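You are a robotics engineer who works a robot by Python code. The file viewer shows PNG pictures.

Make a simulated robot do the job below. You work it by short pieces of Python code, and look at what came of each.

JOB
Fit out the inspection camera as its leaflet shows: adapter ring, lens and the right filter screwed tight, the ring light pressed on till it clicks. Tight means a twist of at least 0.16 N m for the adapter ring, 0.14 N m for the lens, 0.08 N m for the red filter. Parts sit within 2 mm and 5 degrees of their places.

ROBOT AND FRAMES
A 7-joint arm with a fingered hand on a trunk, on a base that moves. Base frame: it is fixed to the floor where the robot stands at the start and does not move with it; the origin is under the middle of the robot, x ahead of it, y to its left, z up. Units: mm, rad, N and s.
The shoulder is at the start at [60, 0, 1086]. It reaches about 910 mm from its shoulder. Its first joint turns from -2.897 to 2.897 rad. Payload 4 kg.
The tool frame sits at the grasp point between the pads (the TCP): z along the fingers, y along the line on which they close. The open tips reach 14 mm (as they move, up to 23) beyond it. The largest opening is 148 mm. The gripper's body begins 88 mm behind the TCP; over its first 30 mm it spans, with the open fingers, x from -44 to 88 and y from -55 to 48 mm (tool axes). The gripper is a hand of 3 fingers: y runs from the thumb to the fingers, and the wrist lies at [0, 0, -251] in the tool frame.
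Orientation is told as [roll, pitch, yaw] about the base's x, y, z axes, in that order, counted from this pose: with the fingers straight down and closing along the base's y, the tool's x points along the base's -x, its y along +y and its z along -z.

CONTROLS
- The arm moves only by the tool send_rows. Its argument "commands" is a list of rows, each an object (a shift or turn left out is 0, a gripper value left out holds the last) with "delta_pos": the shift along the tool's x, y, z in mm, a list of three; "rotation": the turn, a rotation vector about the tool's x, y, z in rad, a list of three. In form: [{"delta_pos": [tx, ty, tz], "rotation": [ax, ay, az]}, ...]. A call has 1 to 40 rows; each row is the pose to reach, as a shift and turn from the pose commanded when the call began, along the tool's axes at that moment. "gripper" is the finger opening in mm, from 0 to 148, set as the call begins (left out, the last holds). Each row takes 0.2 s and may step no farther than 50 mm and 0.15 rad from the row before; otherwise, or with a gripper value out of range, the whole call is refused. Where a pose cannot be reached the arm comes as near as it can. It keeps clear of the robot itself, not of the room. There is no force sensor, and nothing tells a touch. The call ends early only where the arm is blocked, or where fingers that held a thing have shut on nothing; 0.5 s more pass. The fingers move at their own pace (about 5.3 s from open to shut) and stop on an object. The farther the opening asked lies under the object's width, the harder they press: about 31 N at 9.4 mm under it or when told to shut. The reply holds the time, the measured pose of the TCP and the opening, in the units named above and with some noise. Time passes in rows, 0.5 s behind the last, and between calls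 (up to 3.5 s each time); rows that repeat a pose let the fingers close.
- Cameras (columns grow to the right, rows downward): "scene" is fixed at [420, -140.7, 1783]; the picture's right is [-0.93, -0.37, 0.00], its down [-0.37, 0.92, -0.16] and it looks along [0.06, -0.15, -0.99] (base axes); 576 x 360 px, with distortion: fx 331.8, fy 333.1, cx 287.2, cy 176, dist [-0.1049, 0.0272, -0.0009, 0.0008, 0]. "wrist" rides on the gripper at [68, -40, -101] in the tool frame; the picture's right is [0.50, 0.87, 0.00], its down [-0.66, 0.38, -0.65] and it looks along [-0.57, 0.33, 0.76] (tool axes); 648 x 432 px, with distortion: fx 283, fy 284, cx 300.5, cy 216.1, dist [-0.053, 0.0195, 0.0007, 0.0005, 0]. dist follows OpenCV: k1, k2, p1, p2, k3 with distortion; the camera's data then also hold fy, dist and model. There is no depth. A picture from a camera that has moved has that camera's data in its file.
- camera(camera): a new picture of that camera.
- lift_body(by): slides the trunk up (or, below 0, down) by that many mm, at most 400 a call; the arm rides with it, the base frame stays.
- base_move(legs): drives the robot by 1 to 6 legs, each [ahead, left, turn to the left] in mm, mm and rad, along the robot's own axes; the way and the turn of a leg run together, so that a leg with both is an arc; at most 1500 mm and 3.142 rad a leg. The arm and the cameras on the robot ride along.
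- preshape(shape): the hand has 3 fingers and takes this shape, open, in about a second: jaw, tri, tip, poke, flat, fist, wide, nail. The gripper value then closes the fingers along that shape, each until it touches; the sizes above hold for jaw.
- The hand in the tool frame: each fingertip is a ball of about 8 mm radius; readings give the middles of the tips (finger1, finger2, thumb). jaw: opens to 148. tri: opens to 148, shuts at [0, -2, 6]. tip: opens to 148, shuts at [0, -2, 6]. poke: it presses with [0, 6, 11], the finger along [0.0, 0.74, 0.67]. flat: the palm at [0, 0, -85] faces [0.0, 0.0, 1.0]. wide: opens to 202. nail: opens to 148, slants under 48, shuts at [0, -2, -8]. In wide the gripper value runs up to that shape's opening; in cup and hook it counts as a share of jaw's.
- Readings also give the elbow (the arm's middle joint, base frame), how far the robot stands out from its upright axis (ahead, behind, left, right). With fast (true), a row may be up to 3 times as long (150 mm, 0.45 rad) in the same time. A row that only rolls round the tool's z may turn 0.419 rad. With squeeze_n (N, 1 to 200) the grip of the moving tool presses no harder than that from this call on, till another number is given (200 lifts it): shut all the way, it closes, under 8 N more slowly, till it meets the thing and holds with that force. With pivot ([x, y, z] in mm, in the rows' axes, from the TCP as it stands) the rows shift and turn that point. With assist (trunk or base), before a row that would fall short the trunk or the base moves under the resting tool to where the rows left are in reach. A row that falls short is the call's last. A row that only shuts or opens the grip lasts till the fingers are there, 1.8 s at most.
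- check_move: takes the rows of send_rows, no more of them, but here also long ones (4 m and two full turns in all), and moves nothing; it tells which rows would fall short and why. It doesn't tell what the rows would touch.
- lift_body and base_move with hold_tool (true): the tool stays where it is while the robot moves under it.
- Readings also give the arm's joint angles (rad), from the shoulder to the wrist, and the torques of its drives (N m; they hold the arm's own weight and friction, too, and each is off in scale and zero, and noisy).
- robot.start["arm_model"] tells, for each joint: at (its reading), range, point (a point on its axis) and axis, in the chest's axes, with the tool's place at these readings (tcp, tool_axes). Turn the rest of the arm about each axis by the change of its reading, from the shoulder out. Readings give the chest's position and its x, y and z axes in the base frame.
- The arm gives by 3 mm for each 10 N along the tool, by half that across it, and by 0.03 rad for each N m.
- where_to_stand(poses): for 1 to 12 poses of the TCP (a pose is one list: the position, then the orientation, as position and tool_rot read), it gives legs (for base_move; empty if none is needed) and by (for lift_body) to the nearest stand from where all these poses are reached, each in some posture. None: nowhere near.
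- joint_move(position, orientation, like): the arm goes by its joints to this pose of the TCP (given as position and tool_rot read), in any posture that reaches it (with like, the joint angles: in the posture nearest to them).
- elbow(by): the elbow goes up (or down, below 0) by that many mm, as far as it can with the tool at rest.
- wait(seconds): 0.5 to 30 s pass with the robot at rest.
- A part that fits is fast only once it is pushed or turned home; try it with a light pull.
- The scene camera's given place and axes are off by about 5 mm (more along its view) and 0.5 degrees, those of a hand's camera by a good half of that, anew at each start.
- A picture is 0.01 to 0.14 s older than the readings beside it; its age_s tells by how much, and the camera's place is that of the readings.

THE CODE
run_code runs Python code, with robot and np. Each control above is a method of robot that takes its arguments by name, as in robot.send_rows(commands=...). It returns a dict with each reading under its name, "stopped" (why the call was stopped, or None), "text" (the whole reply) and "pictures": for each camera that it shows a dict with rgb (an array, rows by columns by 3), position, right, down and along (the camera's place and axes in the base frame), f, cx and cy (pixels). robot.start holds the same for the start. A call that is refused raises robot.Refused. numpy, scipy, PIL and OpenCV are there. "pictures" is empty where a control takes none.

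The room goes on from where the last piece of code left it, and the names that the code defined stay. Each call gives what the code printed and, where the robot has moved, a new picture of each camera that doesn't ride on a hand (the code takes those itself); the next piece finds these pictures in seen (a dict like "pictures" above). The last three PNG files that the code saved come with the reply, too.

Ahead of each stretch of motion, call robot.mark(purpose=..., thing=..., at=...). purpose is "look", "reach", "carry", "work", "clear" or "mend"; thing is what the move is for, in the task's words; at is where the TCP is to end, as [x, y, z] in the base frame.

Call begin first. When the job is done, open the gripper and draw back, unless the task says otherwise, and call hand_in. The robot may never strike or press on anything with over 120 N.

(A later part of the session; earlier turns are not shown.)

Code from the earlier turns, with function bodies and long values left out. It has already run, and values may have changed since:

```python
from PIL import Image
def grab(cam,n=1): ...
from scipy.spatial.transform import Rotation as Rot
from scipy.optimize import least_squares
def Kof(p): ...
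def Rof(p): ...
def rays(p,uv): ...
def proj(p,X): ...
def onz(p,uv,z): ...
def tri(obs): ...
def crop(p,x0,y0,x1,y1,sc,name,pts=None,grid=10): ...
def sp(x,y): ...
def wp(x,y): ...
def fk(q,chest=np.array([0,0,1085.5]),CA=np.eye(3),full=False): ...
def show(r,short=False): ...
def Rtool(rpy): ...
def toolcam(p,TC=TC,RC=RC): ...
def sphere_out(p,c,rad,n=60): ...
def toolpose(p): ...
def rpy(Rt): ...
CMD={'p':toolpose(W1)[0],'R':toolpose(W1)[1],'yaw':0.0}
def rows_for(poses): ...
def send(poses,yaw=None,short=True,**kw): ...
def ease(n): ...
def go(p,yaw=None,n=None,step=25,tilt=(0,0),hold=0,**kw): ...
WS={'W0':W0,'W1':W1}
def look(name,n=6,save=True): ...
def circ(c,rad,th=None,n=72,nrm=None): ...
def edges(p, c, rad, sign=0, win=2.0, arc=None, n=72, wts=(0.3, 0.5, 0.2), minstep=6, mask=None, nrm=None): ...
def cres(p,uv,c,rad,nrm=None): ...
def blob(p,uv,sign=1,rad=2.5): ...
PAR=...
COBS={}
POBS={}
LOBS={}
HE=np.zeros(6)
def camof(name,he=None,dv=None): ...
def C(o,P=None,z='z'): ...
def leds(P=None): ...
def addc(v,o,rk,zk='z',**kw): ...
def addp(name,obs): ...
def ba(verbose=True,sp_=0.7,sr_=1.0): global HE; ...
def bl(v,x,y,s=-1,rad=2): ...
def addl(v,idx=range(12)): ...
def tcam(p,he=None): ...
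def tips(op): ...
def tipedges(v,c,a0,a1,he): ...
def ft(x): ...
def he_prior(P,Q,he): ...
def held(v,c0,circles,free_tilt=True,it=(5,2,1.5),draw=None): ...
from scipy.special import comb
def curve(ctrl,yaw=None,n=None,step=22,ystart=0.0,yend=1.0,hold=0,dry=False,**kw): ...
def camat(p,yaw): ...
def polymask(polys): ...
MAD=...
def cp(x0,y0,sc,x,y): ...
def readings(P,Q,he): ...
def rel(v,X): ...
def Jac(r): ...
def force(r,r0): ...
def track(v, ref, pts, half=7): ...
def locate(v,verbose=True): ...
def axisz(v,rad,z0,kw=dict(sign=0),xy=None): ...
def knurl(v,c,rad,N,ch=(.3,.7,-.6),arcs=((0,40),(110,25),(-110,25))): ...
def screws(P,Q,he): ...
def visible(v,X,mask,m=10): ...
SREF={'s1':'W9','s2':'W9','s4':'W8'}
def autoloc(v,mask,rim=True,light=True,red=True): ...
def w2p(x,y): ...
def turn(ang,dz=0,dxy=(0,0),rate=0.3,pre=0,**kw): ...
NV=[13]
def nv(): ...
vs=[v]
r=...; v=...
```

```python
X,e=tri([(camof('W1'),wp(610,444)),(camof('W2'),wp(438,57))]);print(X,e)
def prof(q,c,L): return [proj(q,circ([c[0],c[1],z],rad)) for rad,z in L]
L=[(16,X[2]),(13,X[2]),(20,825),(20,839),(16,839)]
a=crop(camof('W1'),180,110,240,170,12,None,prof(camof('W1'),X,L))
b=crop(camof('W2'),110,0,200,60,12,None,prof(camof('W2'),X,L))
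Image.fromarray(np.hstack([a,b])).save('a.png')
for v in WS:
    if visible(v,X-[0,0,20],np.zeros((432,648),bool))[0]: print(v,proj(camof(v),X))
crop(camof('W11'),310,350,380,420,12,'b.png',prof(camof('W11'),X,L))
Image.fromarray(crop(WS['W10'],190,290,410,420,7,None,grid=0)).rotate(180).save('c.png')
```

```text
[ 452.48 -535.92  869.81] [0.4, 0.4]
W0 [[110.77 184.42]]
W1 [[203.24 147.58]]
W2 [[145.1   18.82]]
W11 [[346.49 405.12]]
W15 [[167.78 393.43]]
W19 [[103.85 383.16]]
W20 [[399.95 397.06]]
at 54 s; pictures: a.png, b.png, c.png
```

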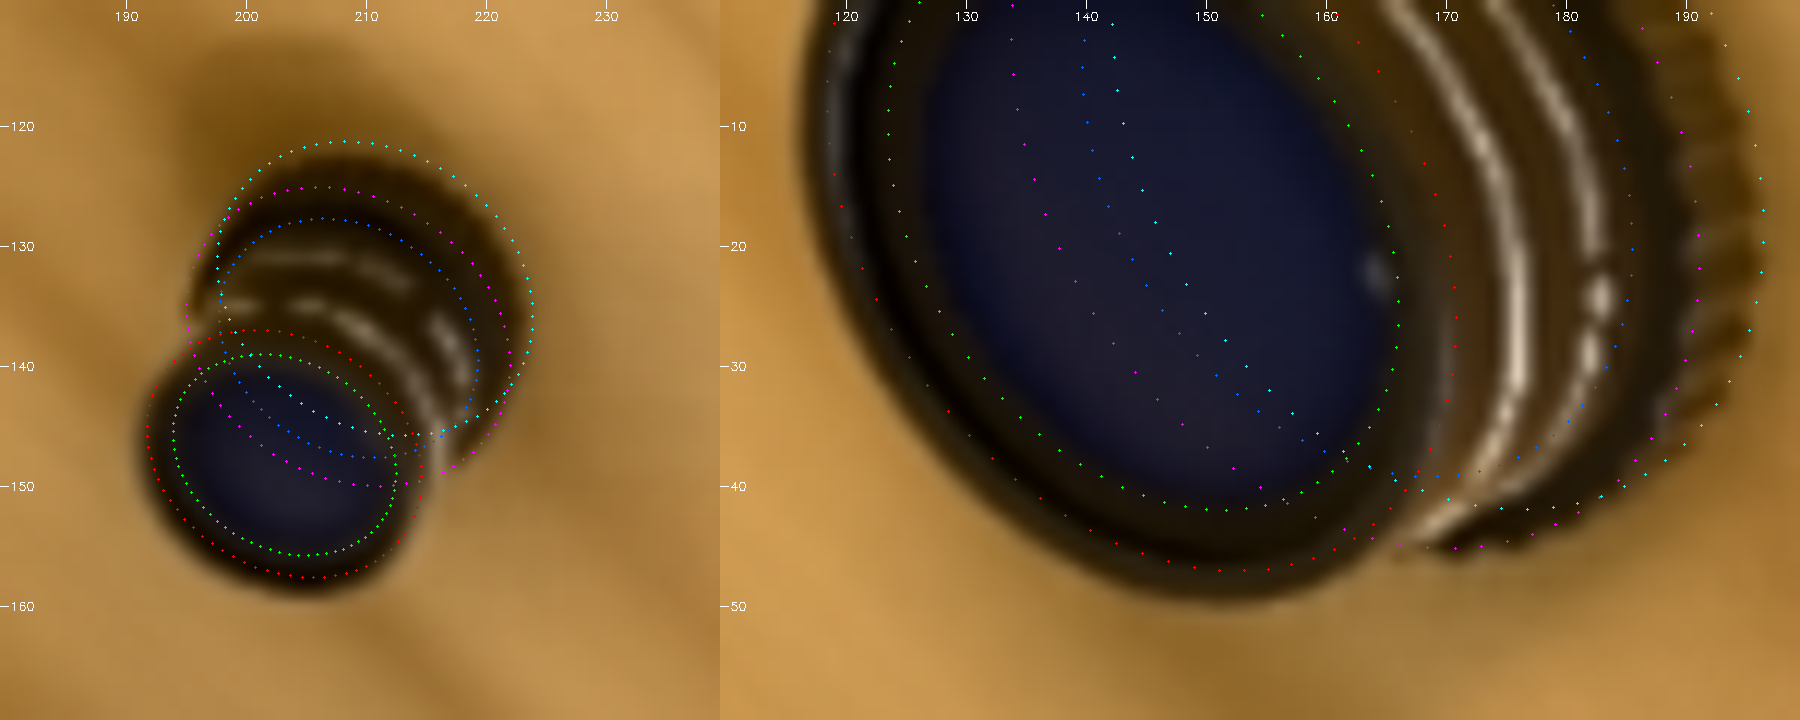

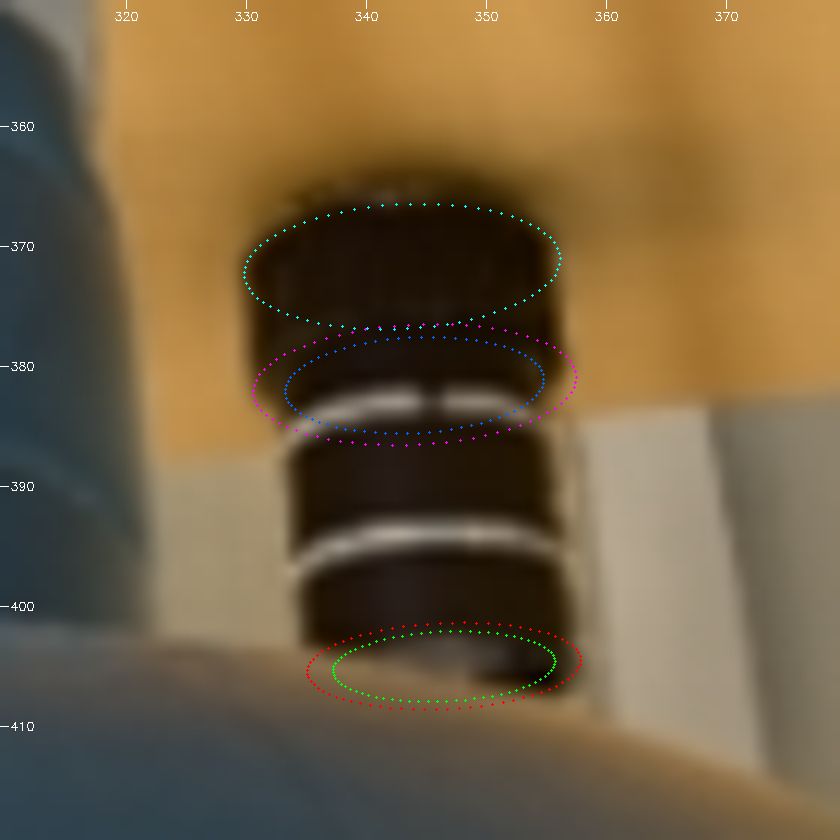

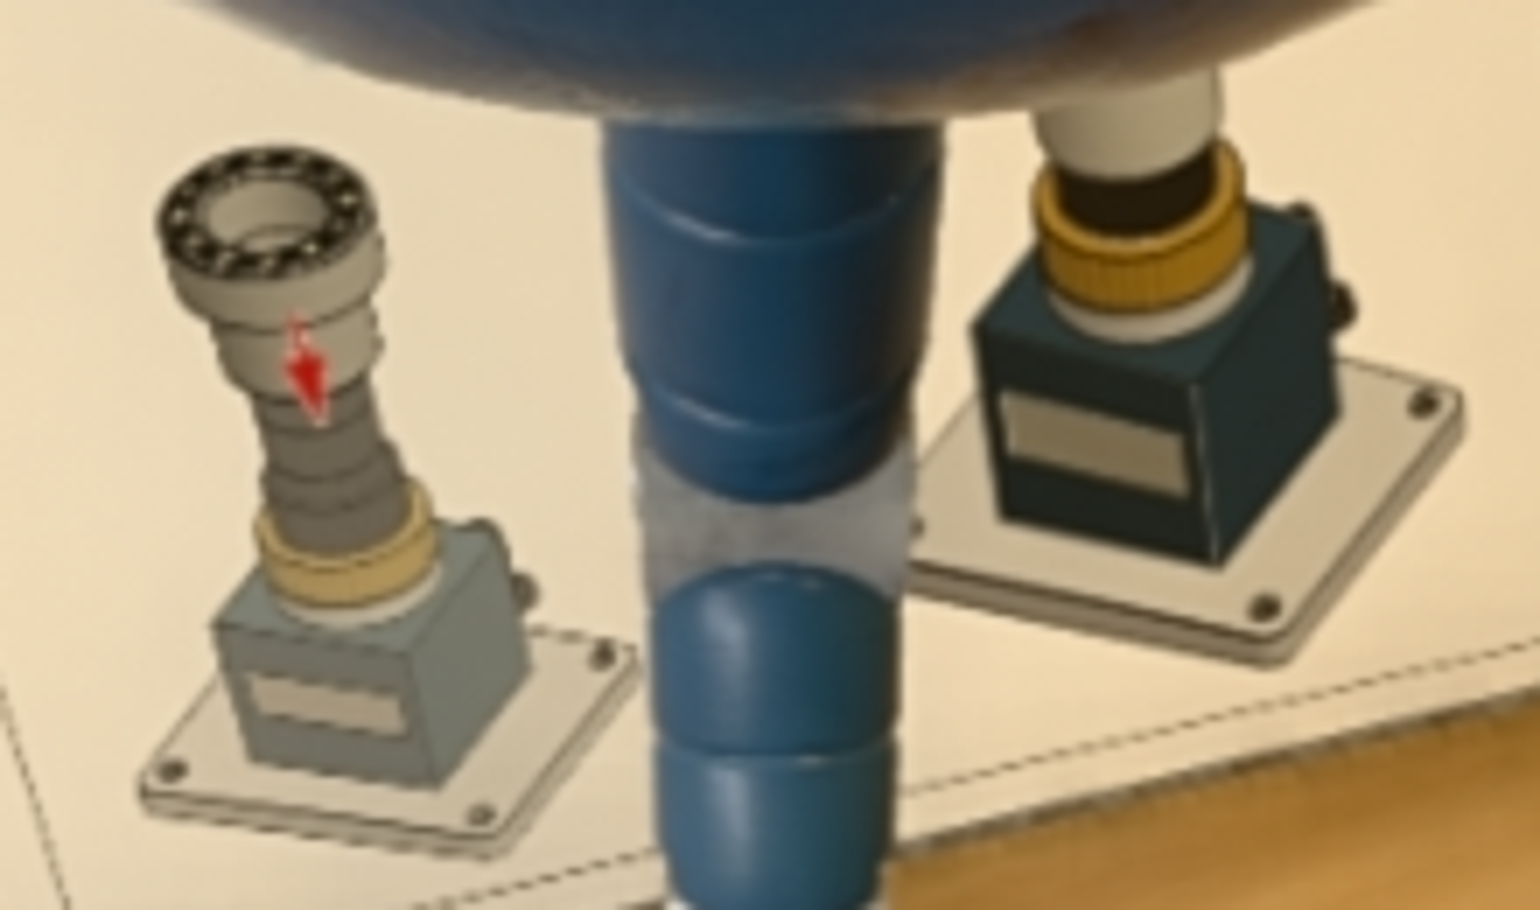

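```python
def curve(ctrl,yaw=None,n=None,step=22,ystart=0.0,yend=1.0,hold=0,pre=0,dry=False,**kw):
    P=np.array([CMD['p']]+[np.array(c,float) for c in ctrl]);k=len(P)-1;t=np.linspace(0,1,400)
    B=sum(comb(k,i)*((1-t)**(k-i)*t**i)[:,None]*P[i] for i in range(k+1))
    sl=np.r_[0,np.cumsum(np.linalg.norm(np.diff(B,axis=0),axis=1))];y0=CMD['yaw'];yaw=y0 if yaw is None else yaw
    if n is None: n=int(np.ceil(max(sl[-1]/step,abs(yaw-y0)/0.108/(yend-ystart),2)))
    poses=[(np.array([np.interp(e*sl[-1],sl,B[:,j]) for j in range(3)]),Rtool([0,0,y0+(yaw-y0)*np.clip((e-ystart)/(yend-ystart),0,1)])) for e in ease(n)]
    poses=[(CMD['p'].copy(),CMD['R'].copy())]*pre+poses+[poses[-1]]*hold
    if dry:
        print(np.array([p for p,_ in poses]).round(0).tolist());print(robot.check_move(commands=rows_for(poses))['text']);return
    return send(poses,yaw,**kw)
print(CMD['yaw'],rpy(CMD['R']))
robot.mark(purpose='clear',thing='adapter ring',at=[632,-194,922])
r=curve([[632,-194.2,922]],n=3,pre=1,gripper=62)
robot.mark(purpose='reach',thing='lens',at=[452.7,-536,840])
r=curve([[615,-225,955],[470,-505,975],[452.7,-536,945],[452.7,-536,880]],0.6,step=27,yend=0.9,short=False)
v=nv();look(v)
crop(camof(v),220,90,380,250,8,'a.png',prof(camof(v),X,[(17,872),(13,870),(20,825),(20,839),(17,839)]));
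```

```text
-0.09999999999999898 [ 0.  -0.  -0.1]
t 56.3 pos [633.9, -196.2, 922.1] rot [0.0, -0.001, -0.097] open 61.4 tq [0.13, 11.88, 9.01, -5.41, 0.16, -0.02, -0.05] q7 -0.897 stop None
time: 60.0
position: [453.1, -538.7, 880.6]
tool_rot: [0.001, -0.003, 0.606]
opening: 61.8
shape: jaw
fingertips: [[33.5, 19.6, 6.5], [-33.1, 20.1, 5.7], [0.6, -39.4, 6.6]]
joint angles: [-1.333, -1.23, -1.778, 1.639, -1.236, 1.349, -2.416]
joint torques: [1.17, 14.82, 11.11, -3.07, 0.02, -0.26, 0.06]
elbow: [152.6, -428.9, 1190.9]
joints allow a turn about the tool's z of: [5.76, -0.524]
trunk travel left (down, up): [-521.0, 69.0]
robot x, y, heading: [129.4, -111.5, 0.003]
stands out: [372.0, 343.0, 345.0, 529.0]
chest position: [130.9, -108.7, 1085.4]
chest axes: [[1.0, 0.0018, 0.0], [-0.0018, 1.0, 0.0001], [0.0, -0.0001, 1.0]] 
stopped: None
W25 tool by cam [ 452.39 -538.02  881.34] [-0.001, -0.0026, 0.6057] cmd [ 452.7 -536.   880. ]
at 60 s; pictures: scene, w.png, a.png
```

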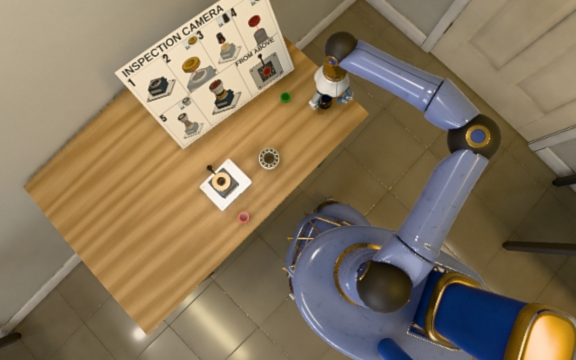

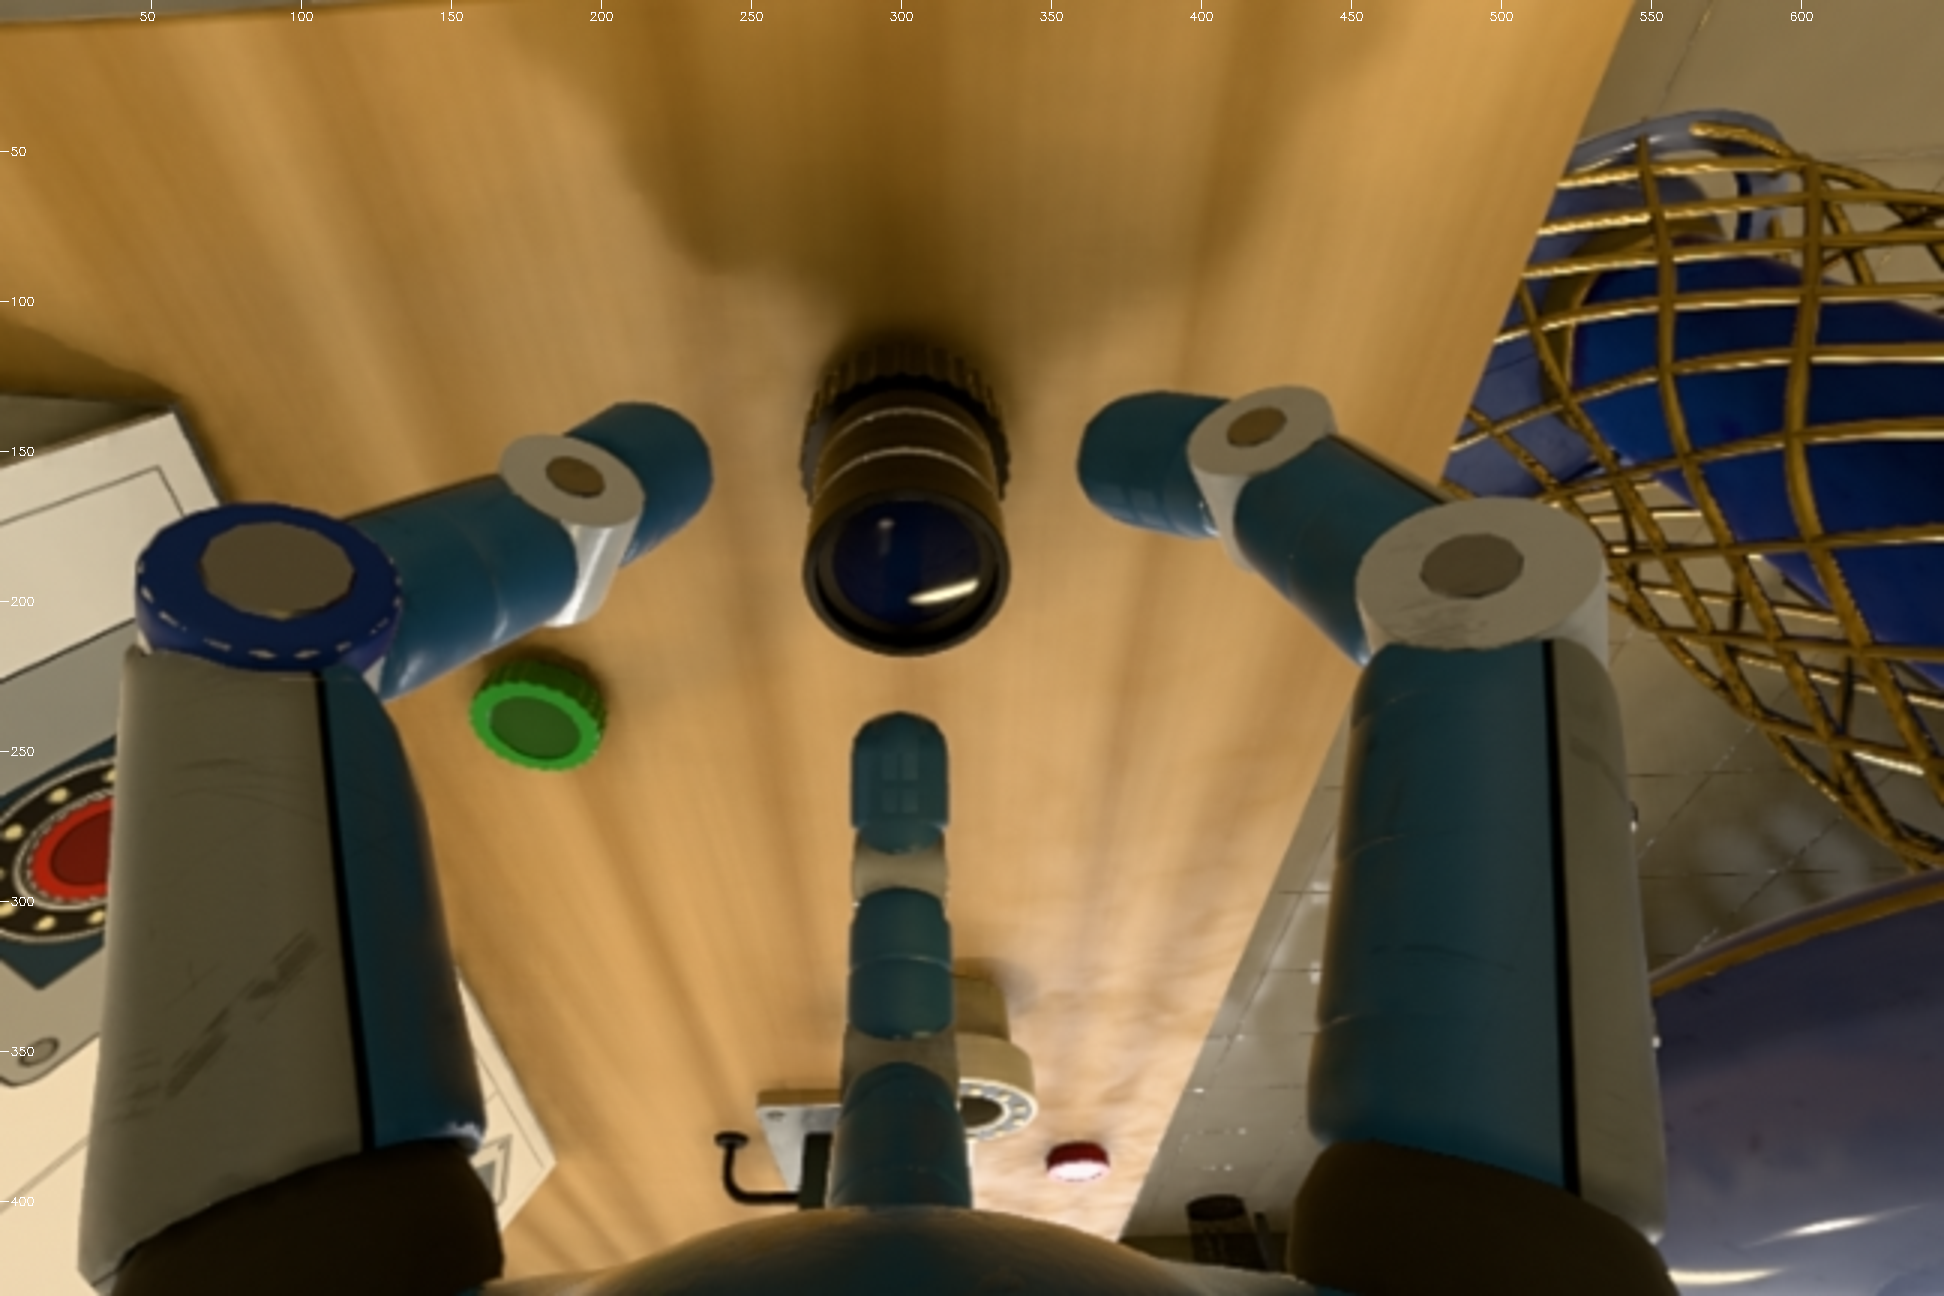

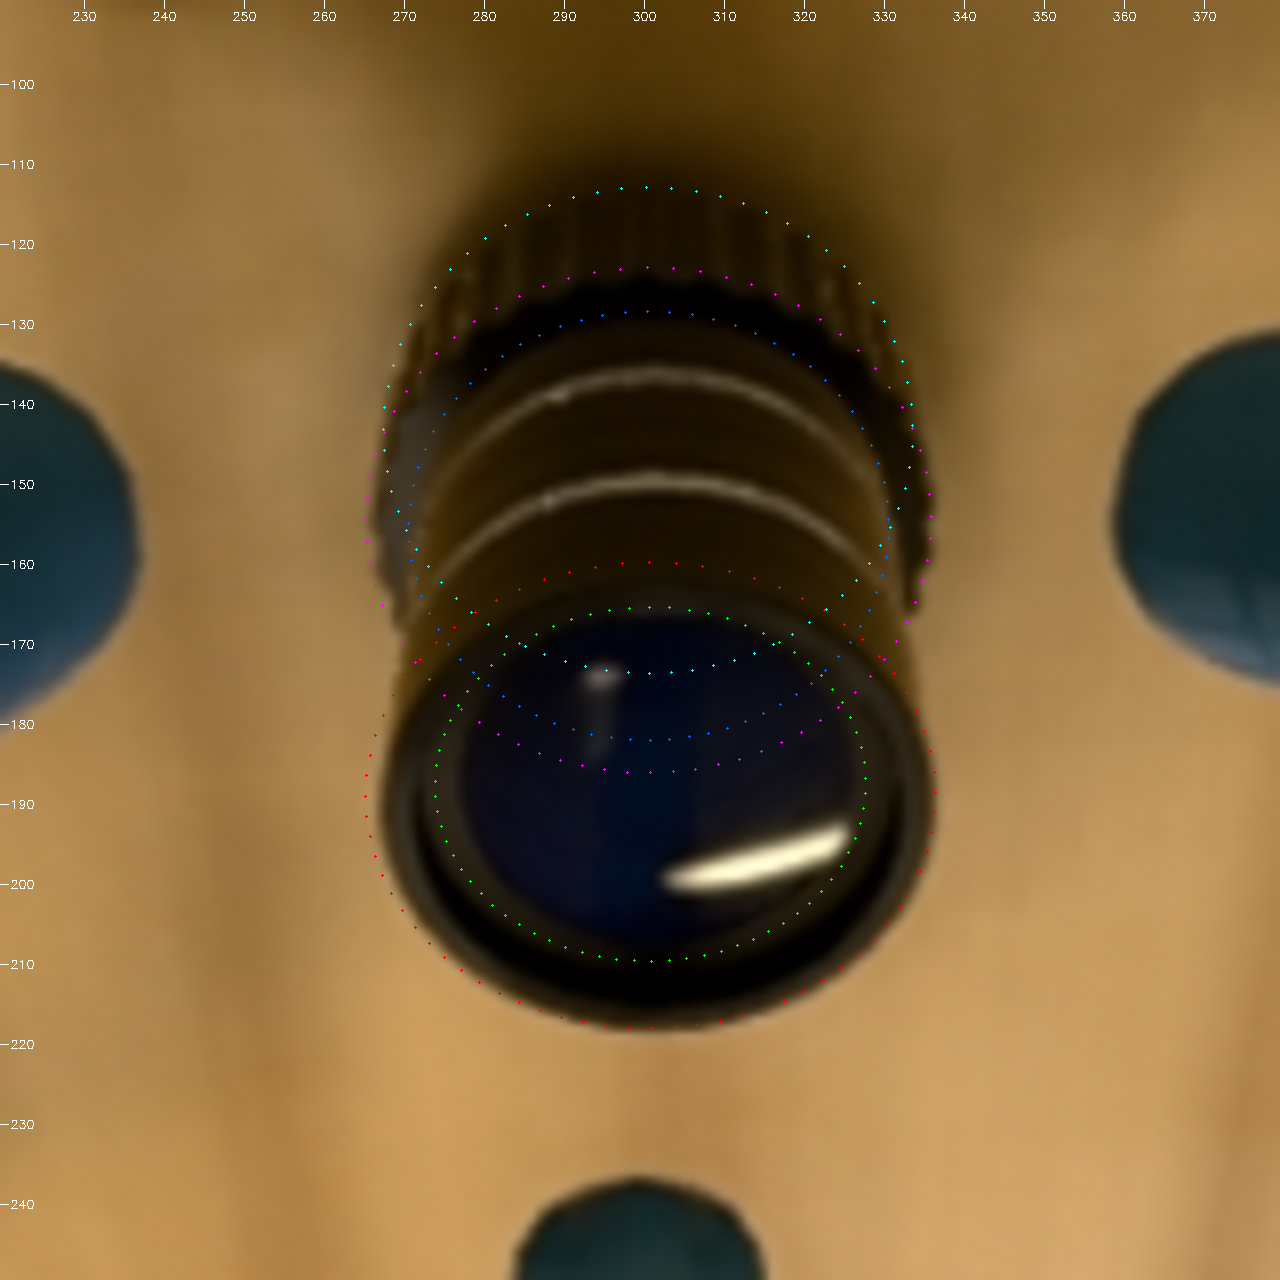

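```python
# keep the adjustment small: drop the screwing views, which have few features
for k in [k for k in COBS if int(k[0][1:])>12]: del COBS[k]
for k in [k for k in POBS if int(k[0][1:])>12]: del POBS[k]
for k in [k for k in LOBS if int(k[1:])>12]: del LOBS[k]
PAR.update({'le.x':452.5,'le.y':-535.8,'le.z':873.2,'le.ro':16.4})
G,e=tri([(camof('W1'),wp(612,593)),(camof('W25'),wp(535,727))]);print(G,e)
PAR.update({'gr.x':G[0],'gr.y':G[1],'gr.z':G[2],'gr.ri':11.4})
for v in ['W1','W2','W25']: addc(v,'le','ro',sign=1,win=2.5,arc=(180,80),minstep=15)
for v in ['W1','W25']: addc(v,'gr','ri',sign=1,win=1.5,wts=(0,1,0))
ba(False,sp_=1.,sr_=1.5);print(HE,C('le'),PAR['le.ro'],C('gr'),C('red'),C('mo'))
tp,Rt=locate('W25');print(rel('W25',C('le')))
d=np.r_[C('le')[:2],840.3]-tp;print(d)
r=go(CMD['p']+d,n=5,gripper=52)
v=nv();look(v)
addc(v,'le','ro',sign=1,win=5,arc=(180,80),minstep=15);addc(v,'gr','ri',sign=1,win=3,wts=(0,1,0),minstep=15);locate(v);print(rel(v,C('le')))
crop(camof(v),220,110,380,290,8,'a.png',prof(camof(v),C('le'),[(PAR['le.ro'],PAR['le.z']),(14.5,PAR['le.z']),(20,825),(20,839),(16.3,839)]));
```

```text
[ 569.47 -507.9   832.96] [0.1, 0.1]
[-0.83  2.67  1.64  0.05  3.18  4.06] [ 453.24 -535.74  872.06] 16.40359566278464 [ 571.88 -507.46  831.9 ] [ 546.98 -128.97  832.54] [ 632.93 -195.47  880.61]
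W25 tool [ 453.16 -538.57  881.19] rpy mrad [ -1.68  -3.51 605.36] cost 5.8 sd [0.12 0.23 0.28]
[-1.64  2.29  9.14]
[  0.08   2.83 -40.89]
t 61.4 pos [454.6, -535.7, 839.6] rot [0.001, -0.003, 0.606] open 53.1 tq [0.38, 14.64, 10.27, -3.31, 0.03, -0.24, 0.03] q7 -2.407 stop None
W26 tool by cam [ 454.09 -535.85  839.28] [-0.0014, -0.002, 0.604] cmd [ 452.78 -533.17  839.11]
W26 tool [ 454.57 -536.09  839.13] rpy mrad [ -2.81  -4.83 604.38] cost 20.8 sd [0.15 0.27 0.2 ]
[  0.74   0.95 -32.94]
at 61 s; pictures: scene, w.png, a.png
```

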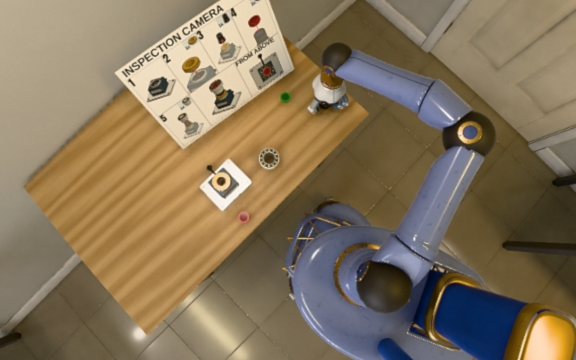

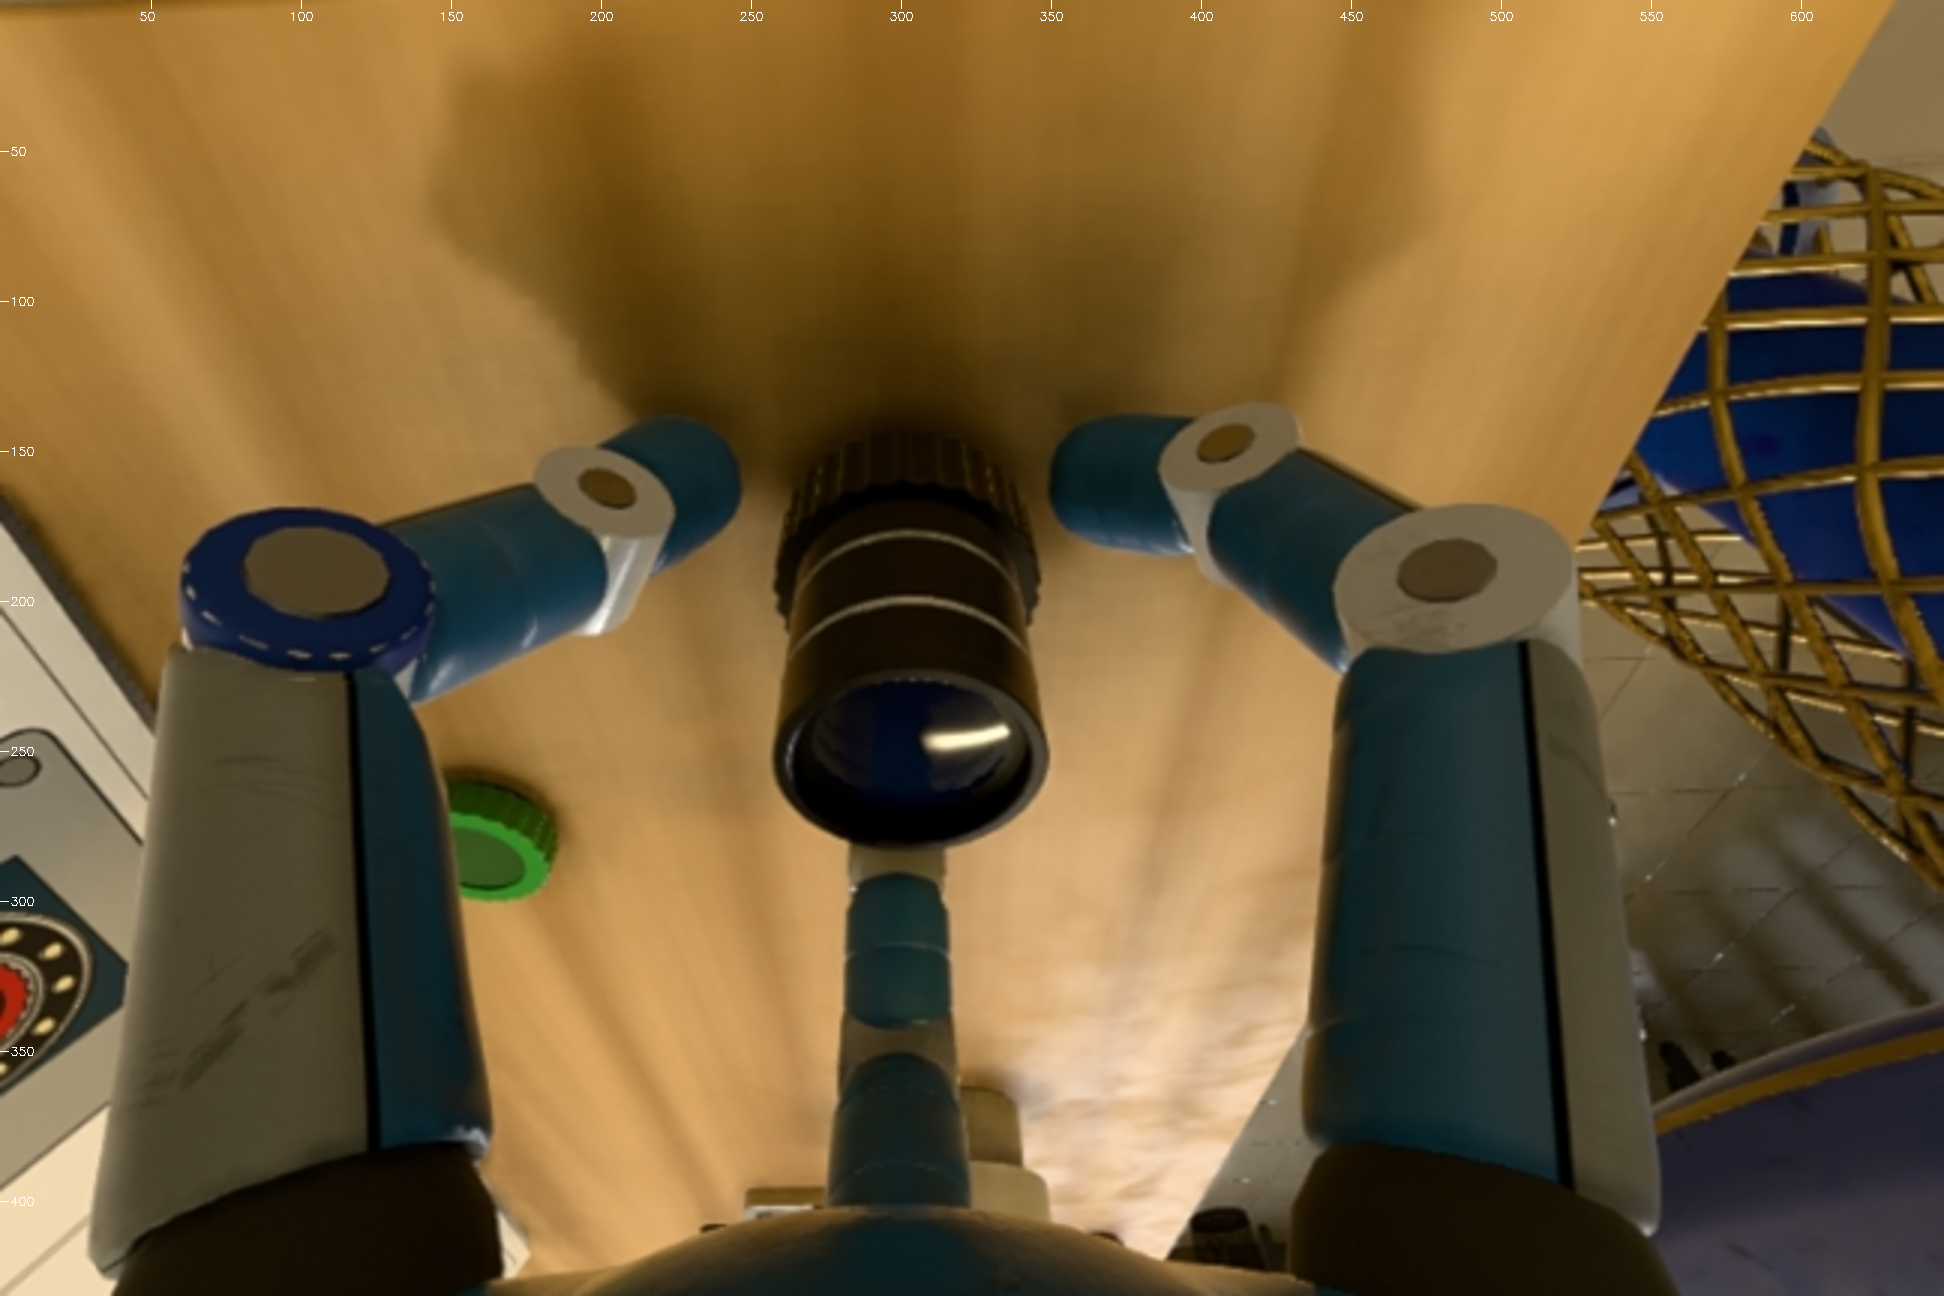

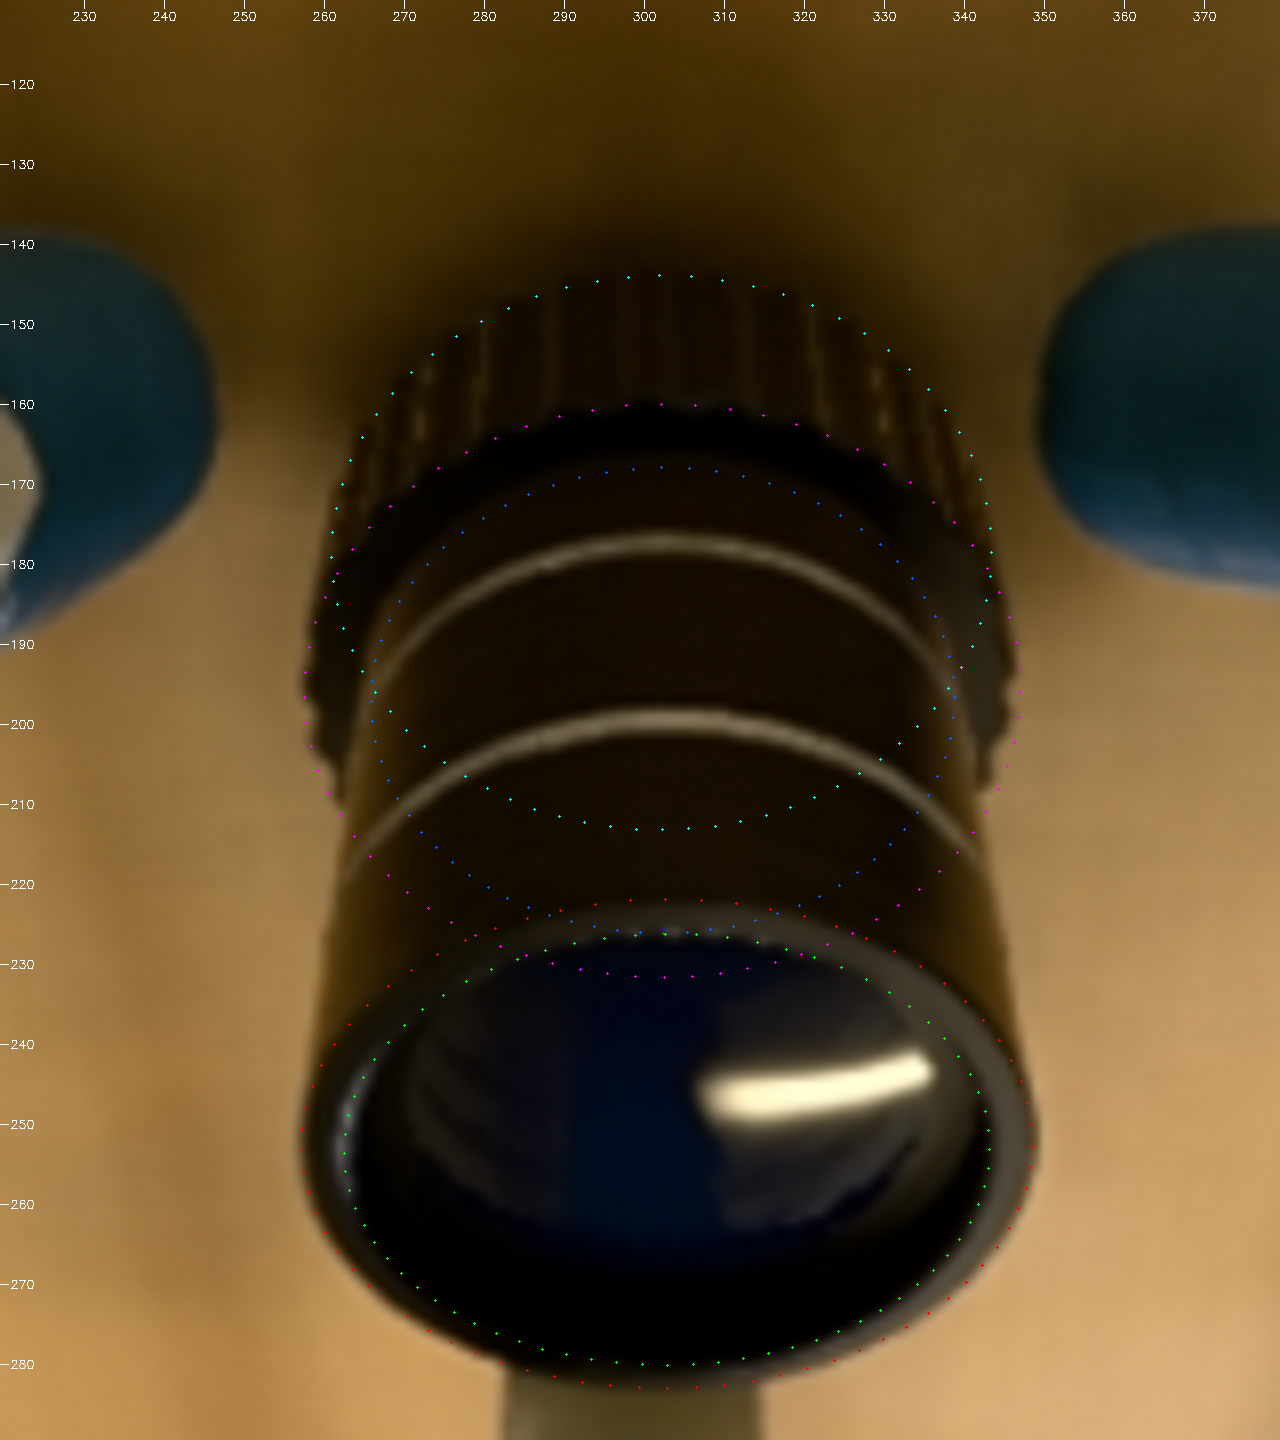

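```python
def fitz(v,c,rad,z0,**kw):
    q=camof(v)
    for w in (2,1.2):
        uv=edges(q,[c[0],c[1],z0],rad,win=w,**kw);z0=least_squares(lambda x:cres(q,uv,[c[0],c[1],x[0]],rad),[z0],loss='soft_l1',f_scale=.3).x[0]
    return z0
LEC=[(PAR['le.ro'],0,dict(sign=1,arc=(180,85),minstep=10,n=96))]
for z0,sg in [(845.5,-1),(846.5,1),(858,-1),(859,1)]:
    z=fitz('W26',C('le'),16.5,z0,sign=sg,arc=(0,65),minstep=5);print(z);LEC.append((16.5,PAR['le.z']-z,dict(sign=sg,arc=(0,65),minstep=5)))
held('W26',[0,0,-33],LEC,it=(3,2,1.2))
r=go(CMD['p']+[-1.1,0.3,0.9],n=1,hold=3,gripper=0,squeeze_n=10)
v=nv();look(v);xl=held(v,[0,0,-32],LEC,it=(3,2,1.2),draw='a.png')
```

```text
845.4160265185914
847.0794375247656
859.607302602581
853.6198593449918
W26 in tool [  0.84   0.96 -33.06] tilt deg [0.12 0.13] rms 0.18 [43, 24, 26, 24, 2]
t 62.6 pos [452.7, -535.6, 839.9] rot [0.001, -0.001, 0.606] open 34.8 tq [0.23, 14.28, 10.07, -3.96, 0.06, -0.19, -0.03] q7 -2.405 stop None
W27 tool by cam [ 452.86 -535.33  841.28] [-0.0009, -0.0018, 0.6037] cmd [ 451.68 -532.87  840.01]
W27 in tool [  0.17   0.58 -32.12] tilt deg [0.19 0.05] rms 0.2 [37, 23, 25, 24, 6]
at 63 s; pictures: scene, w.png, a.png
```

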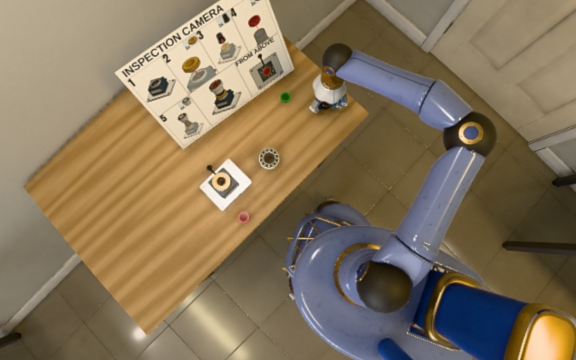

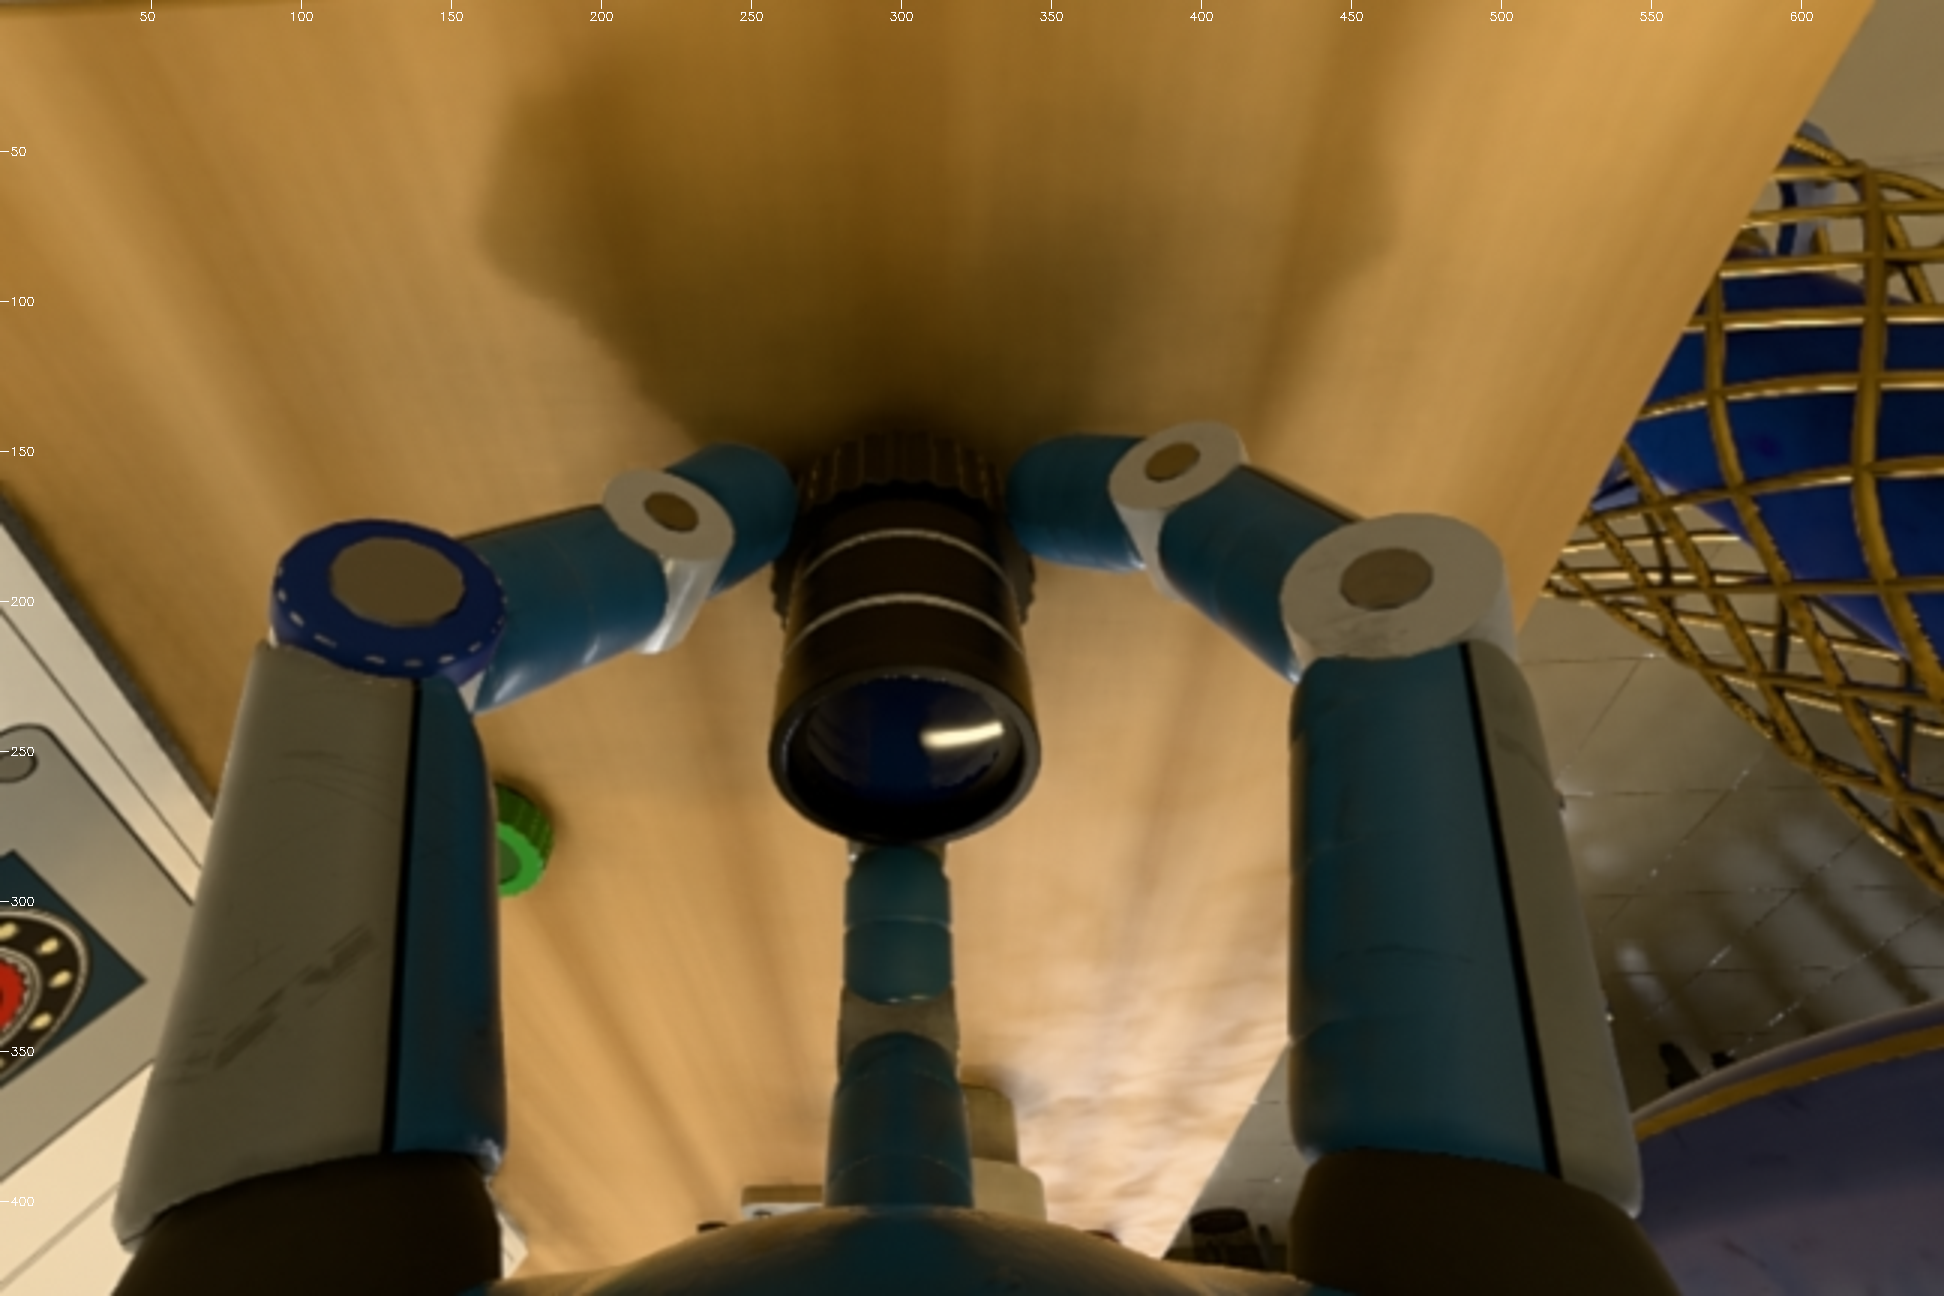

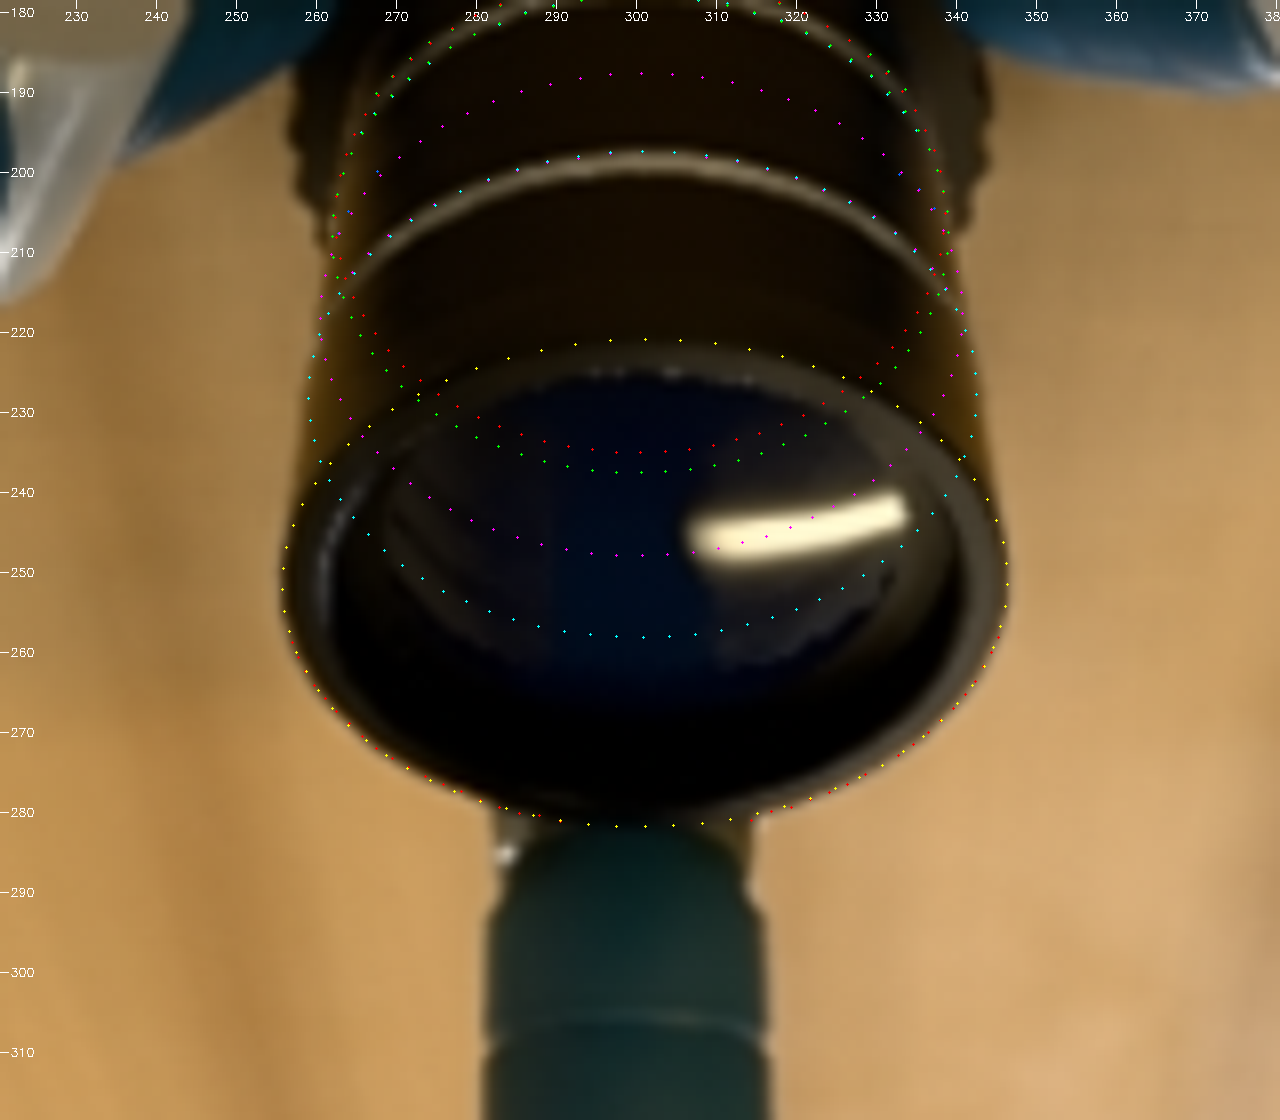

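```python
z=fitz('W26',C('le'),16.5,861,sign=1,arc=(0,65),minstep=5);LEC[-1]=(16.5,PAR['le.z']-z,LEC[-1][2])
robot.mark(purpose='carry',thing='lens',at=[633,-195.5,910])
r=curve([[451.7,-532.9,935],[480,-480,975],[625,-205,1005],[632.3,-194,975],[632.3,-194,916.5]],1.85,step=24,ystart=0.05,yend=0.93,short=False)
v=nv();look(v);xl=held(v,[0,0,-32],LEC,it=(3,2,1.2))
MLE=polymask([[(0,1296),(0,520),(600,460),(720,435),(820,440),(880,420),(980,430),(1240,410),(1520,500),(1700,1296)]])
SREF['s2']='W7';SREF['s4']='W7'
autoloc(v,MLE,rim=False)
q=camof(v)
crop(q,220,90,380,200,8,'a.png',prof(q,C('mo'),[(25,892.8),(12.7,892.8),(PAR['mo.ro'],PAR['mo.z'])]))
tp,Rt=q['tool'];bot=xl[:3]+Rot.from_rotvec([xl[3],xl[4],0]).apply([0,0,50]);print('lens bottom',tp+Rt@bot,'mount',C('mo'))
```

```text
time: 67.4
position: [632.3, -195.5, 915.5]
tool_rot: [0.003, 0.0, 1.85]
opening: 35.3
shape: jaw
fingertips: [[22.7, 13.0, 4.7], [-22.4, 12.0, 6.3], [0.1, -24.1, 6.5]]
joint angles: [-2.04, -1.127, -1.7, 1.843, -1.168, 1.342, -2.754]
joint torques: [0.83, 13.44, 11.07, -4.23, 0.1, -0.19, -0.03]
elbow: [362.2, -366.1, 1224.6]
joints allow a turn about the tool's z of: [6.283, -0.349]
trunk travel left (down, up): [-521.0, 69.0]
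robot x, y, heading: [129.4, -111.5, 0.003]
stands out: [583.0, 343.0, 345.0, 338.0]
chest position: [131.1, -108.7, 1085.8]
chest axes: [[1.0, 0.0018, -0.0002], [-0.0018, 1.0, 0.0], [0.0002, 0.0, 1.0]] 
stopped: None
W28 tool by cam [ 633.39 -197.53  915.12] [-0.0001, 0.0011, 1.8496] cmd [ 632.3 -194.   916.5]
W28 in tool [  0.2    0.54 -32.54] tilt deg [-0.06 -0.02] rms 0.2 [37, 26, 26, 26, 26]
W28 tool [ 632.95 -196.08  914.83] rpy mrad [   0.88    0.86 1851.94] cost 16.4 sd [0.14 0.12 0.16]
lens bottom [ 632.43 -196.44  897.36] mount [ 632.93 -195.47  880.61]
at 67 s; pictures: scene, w.png, a.png
```

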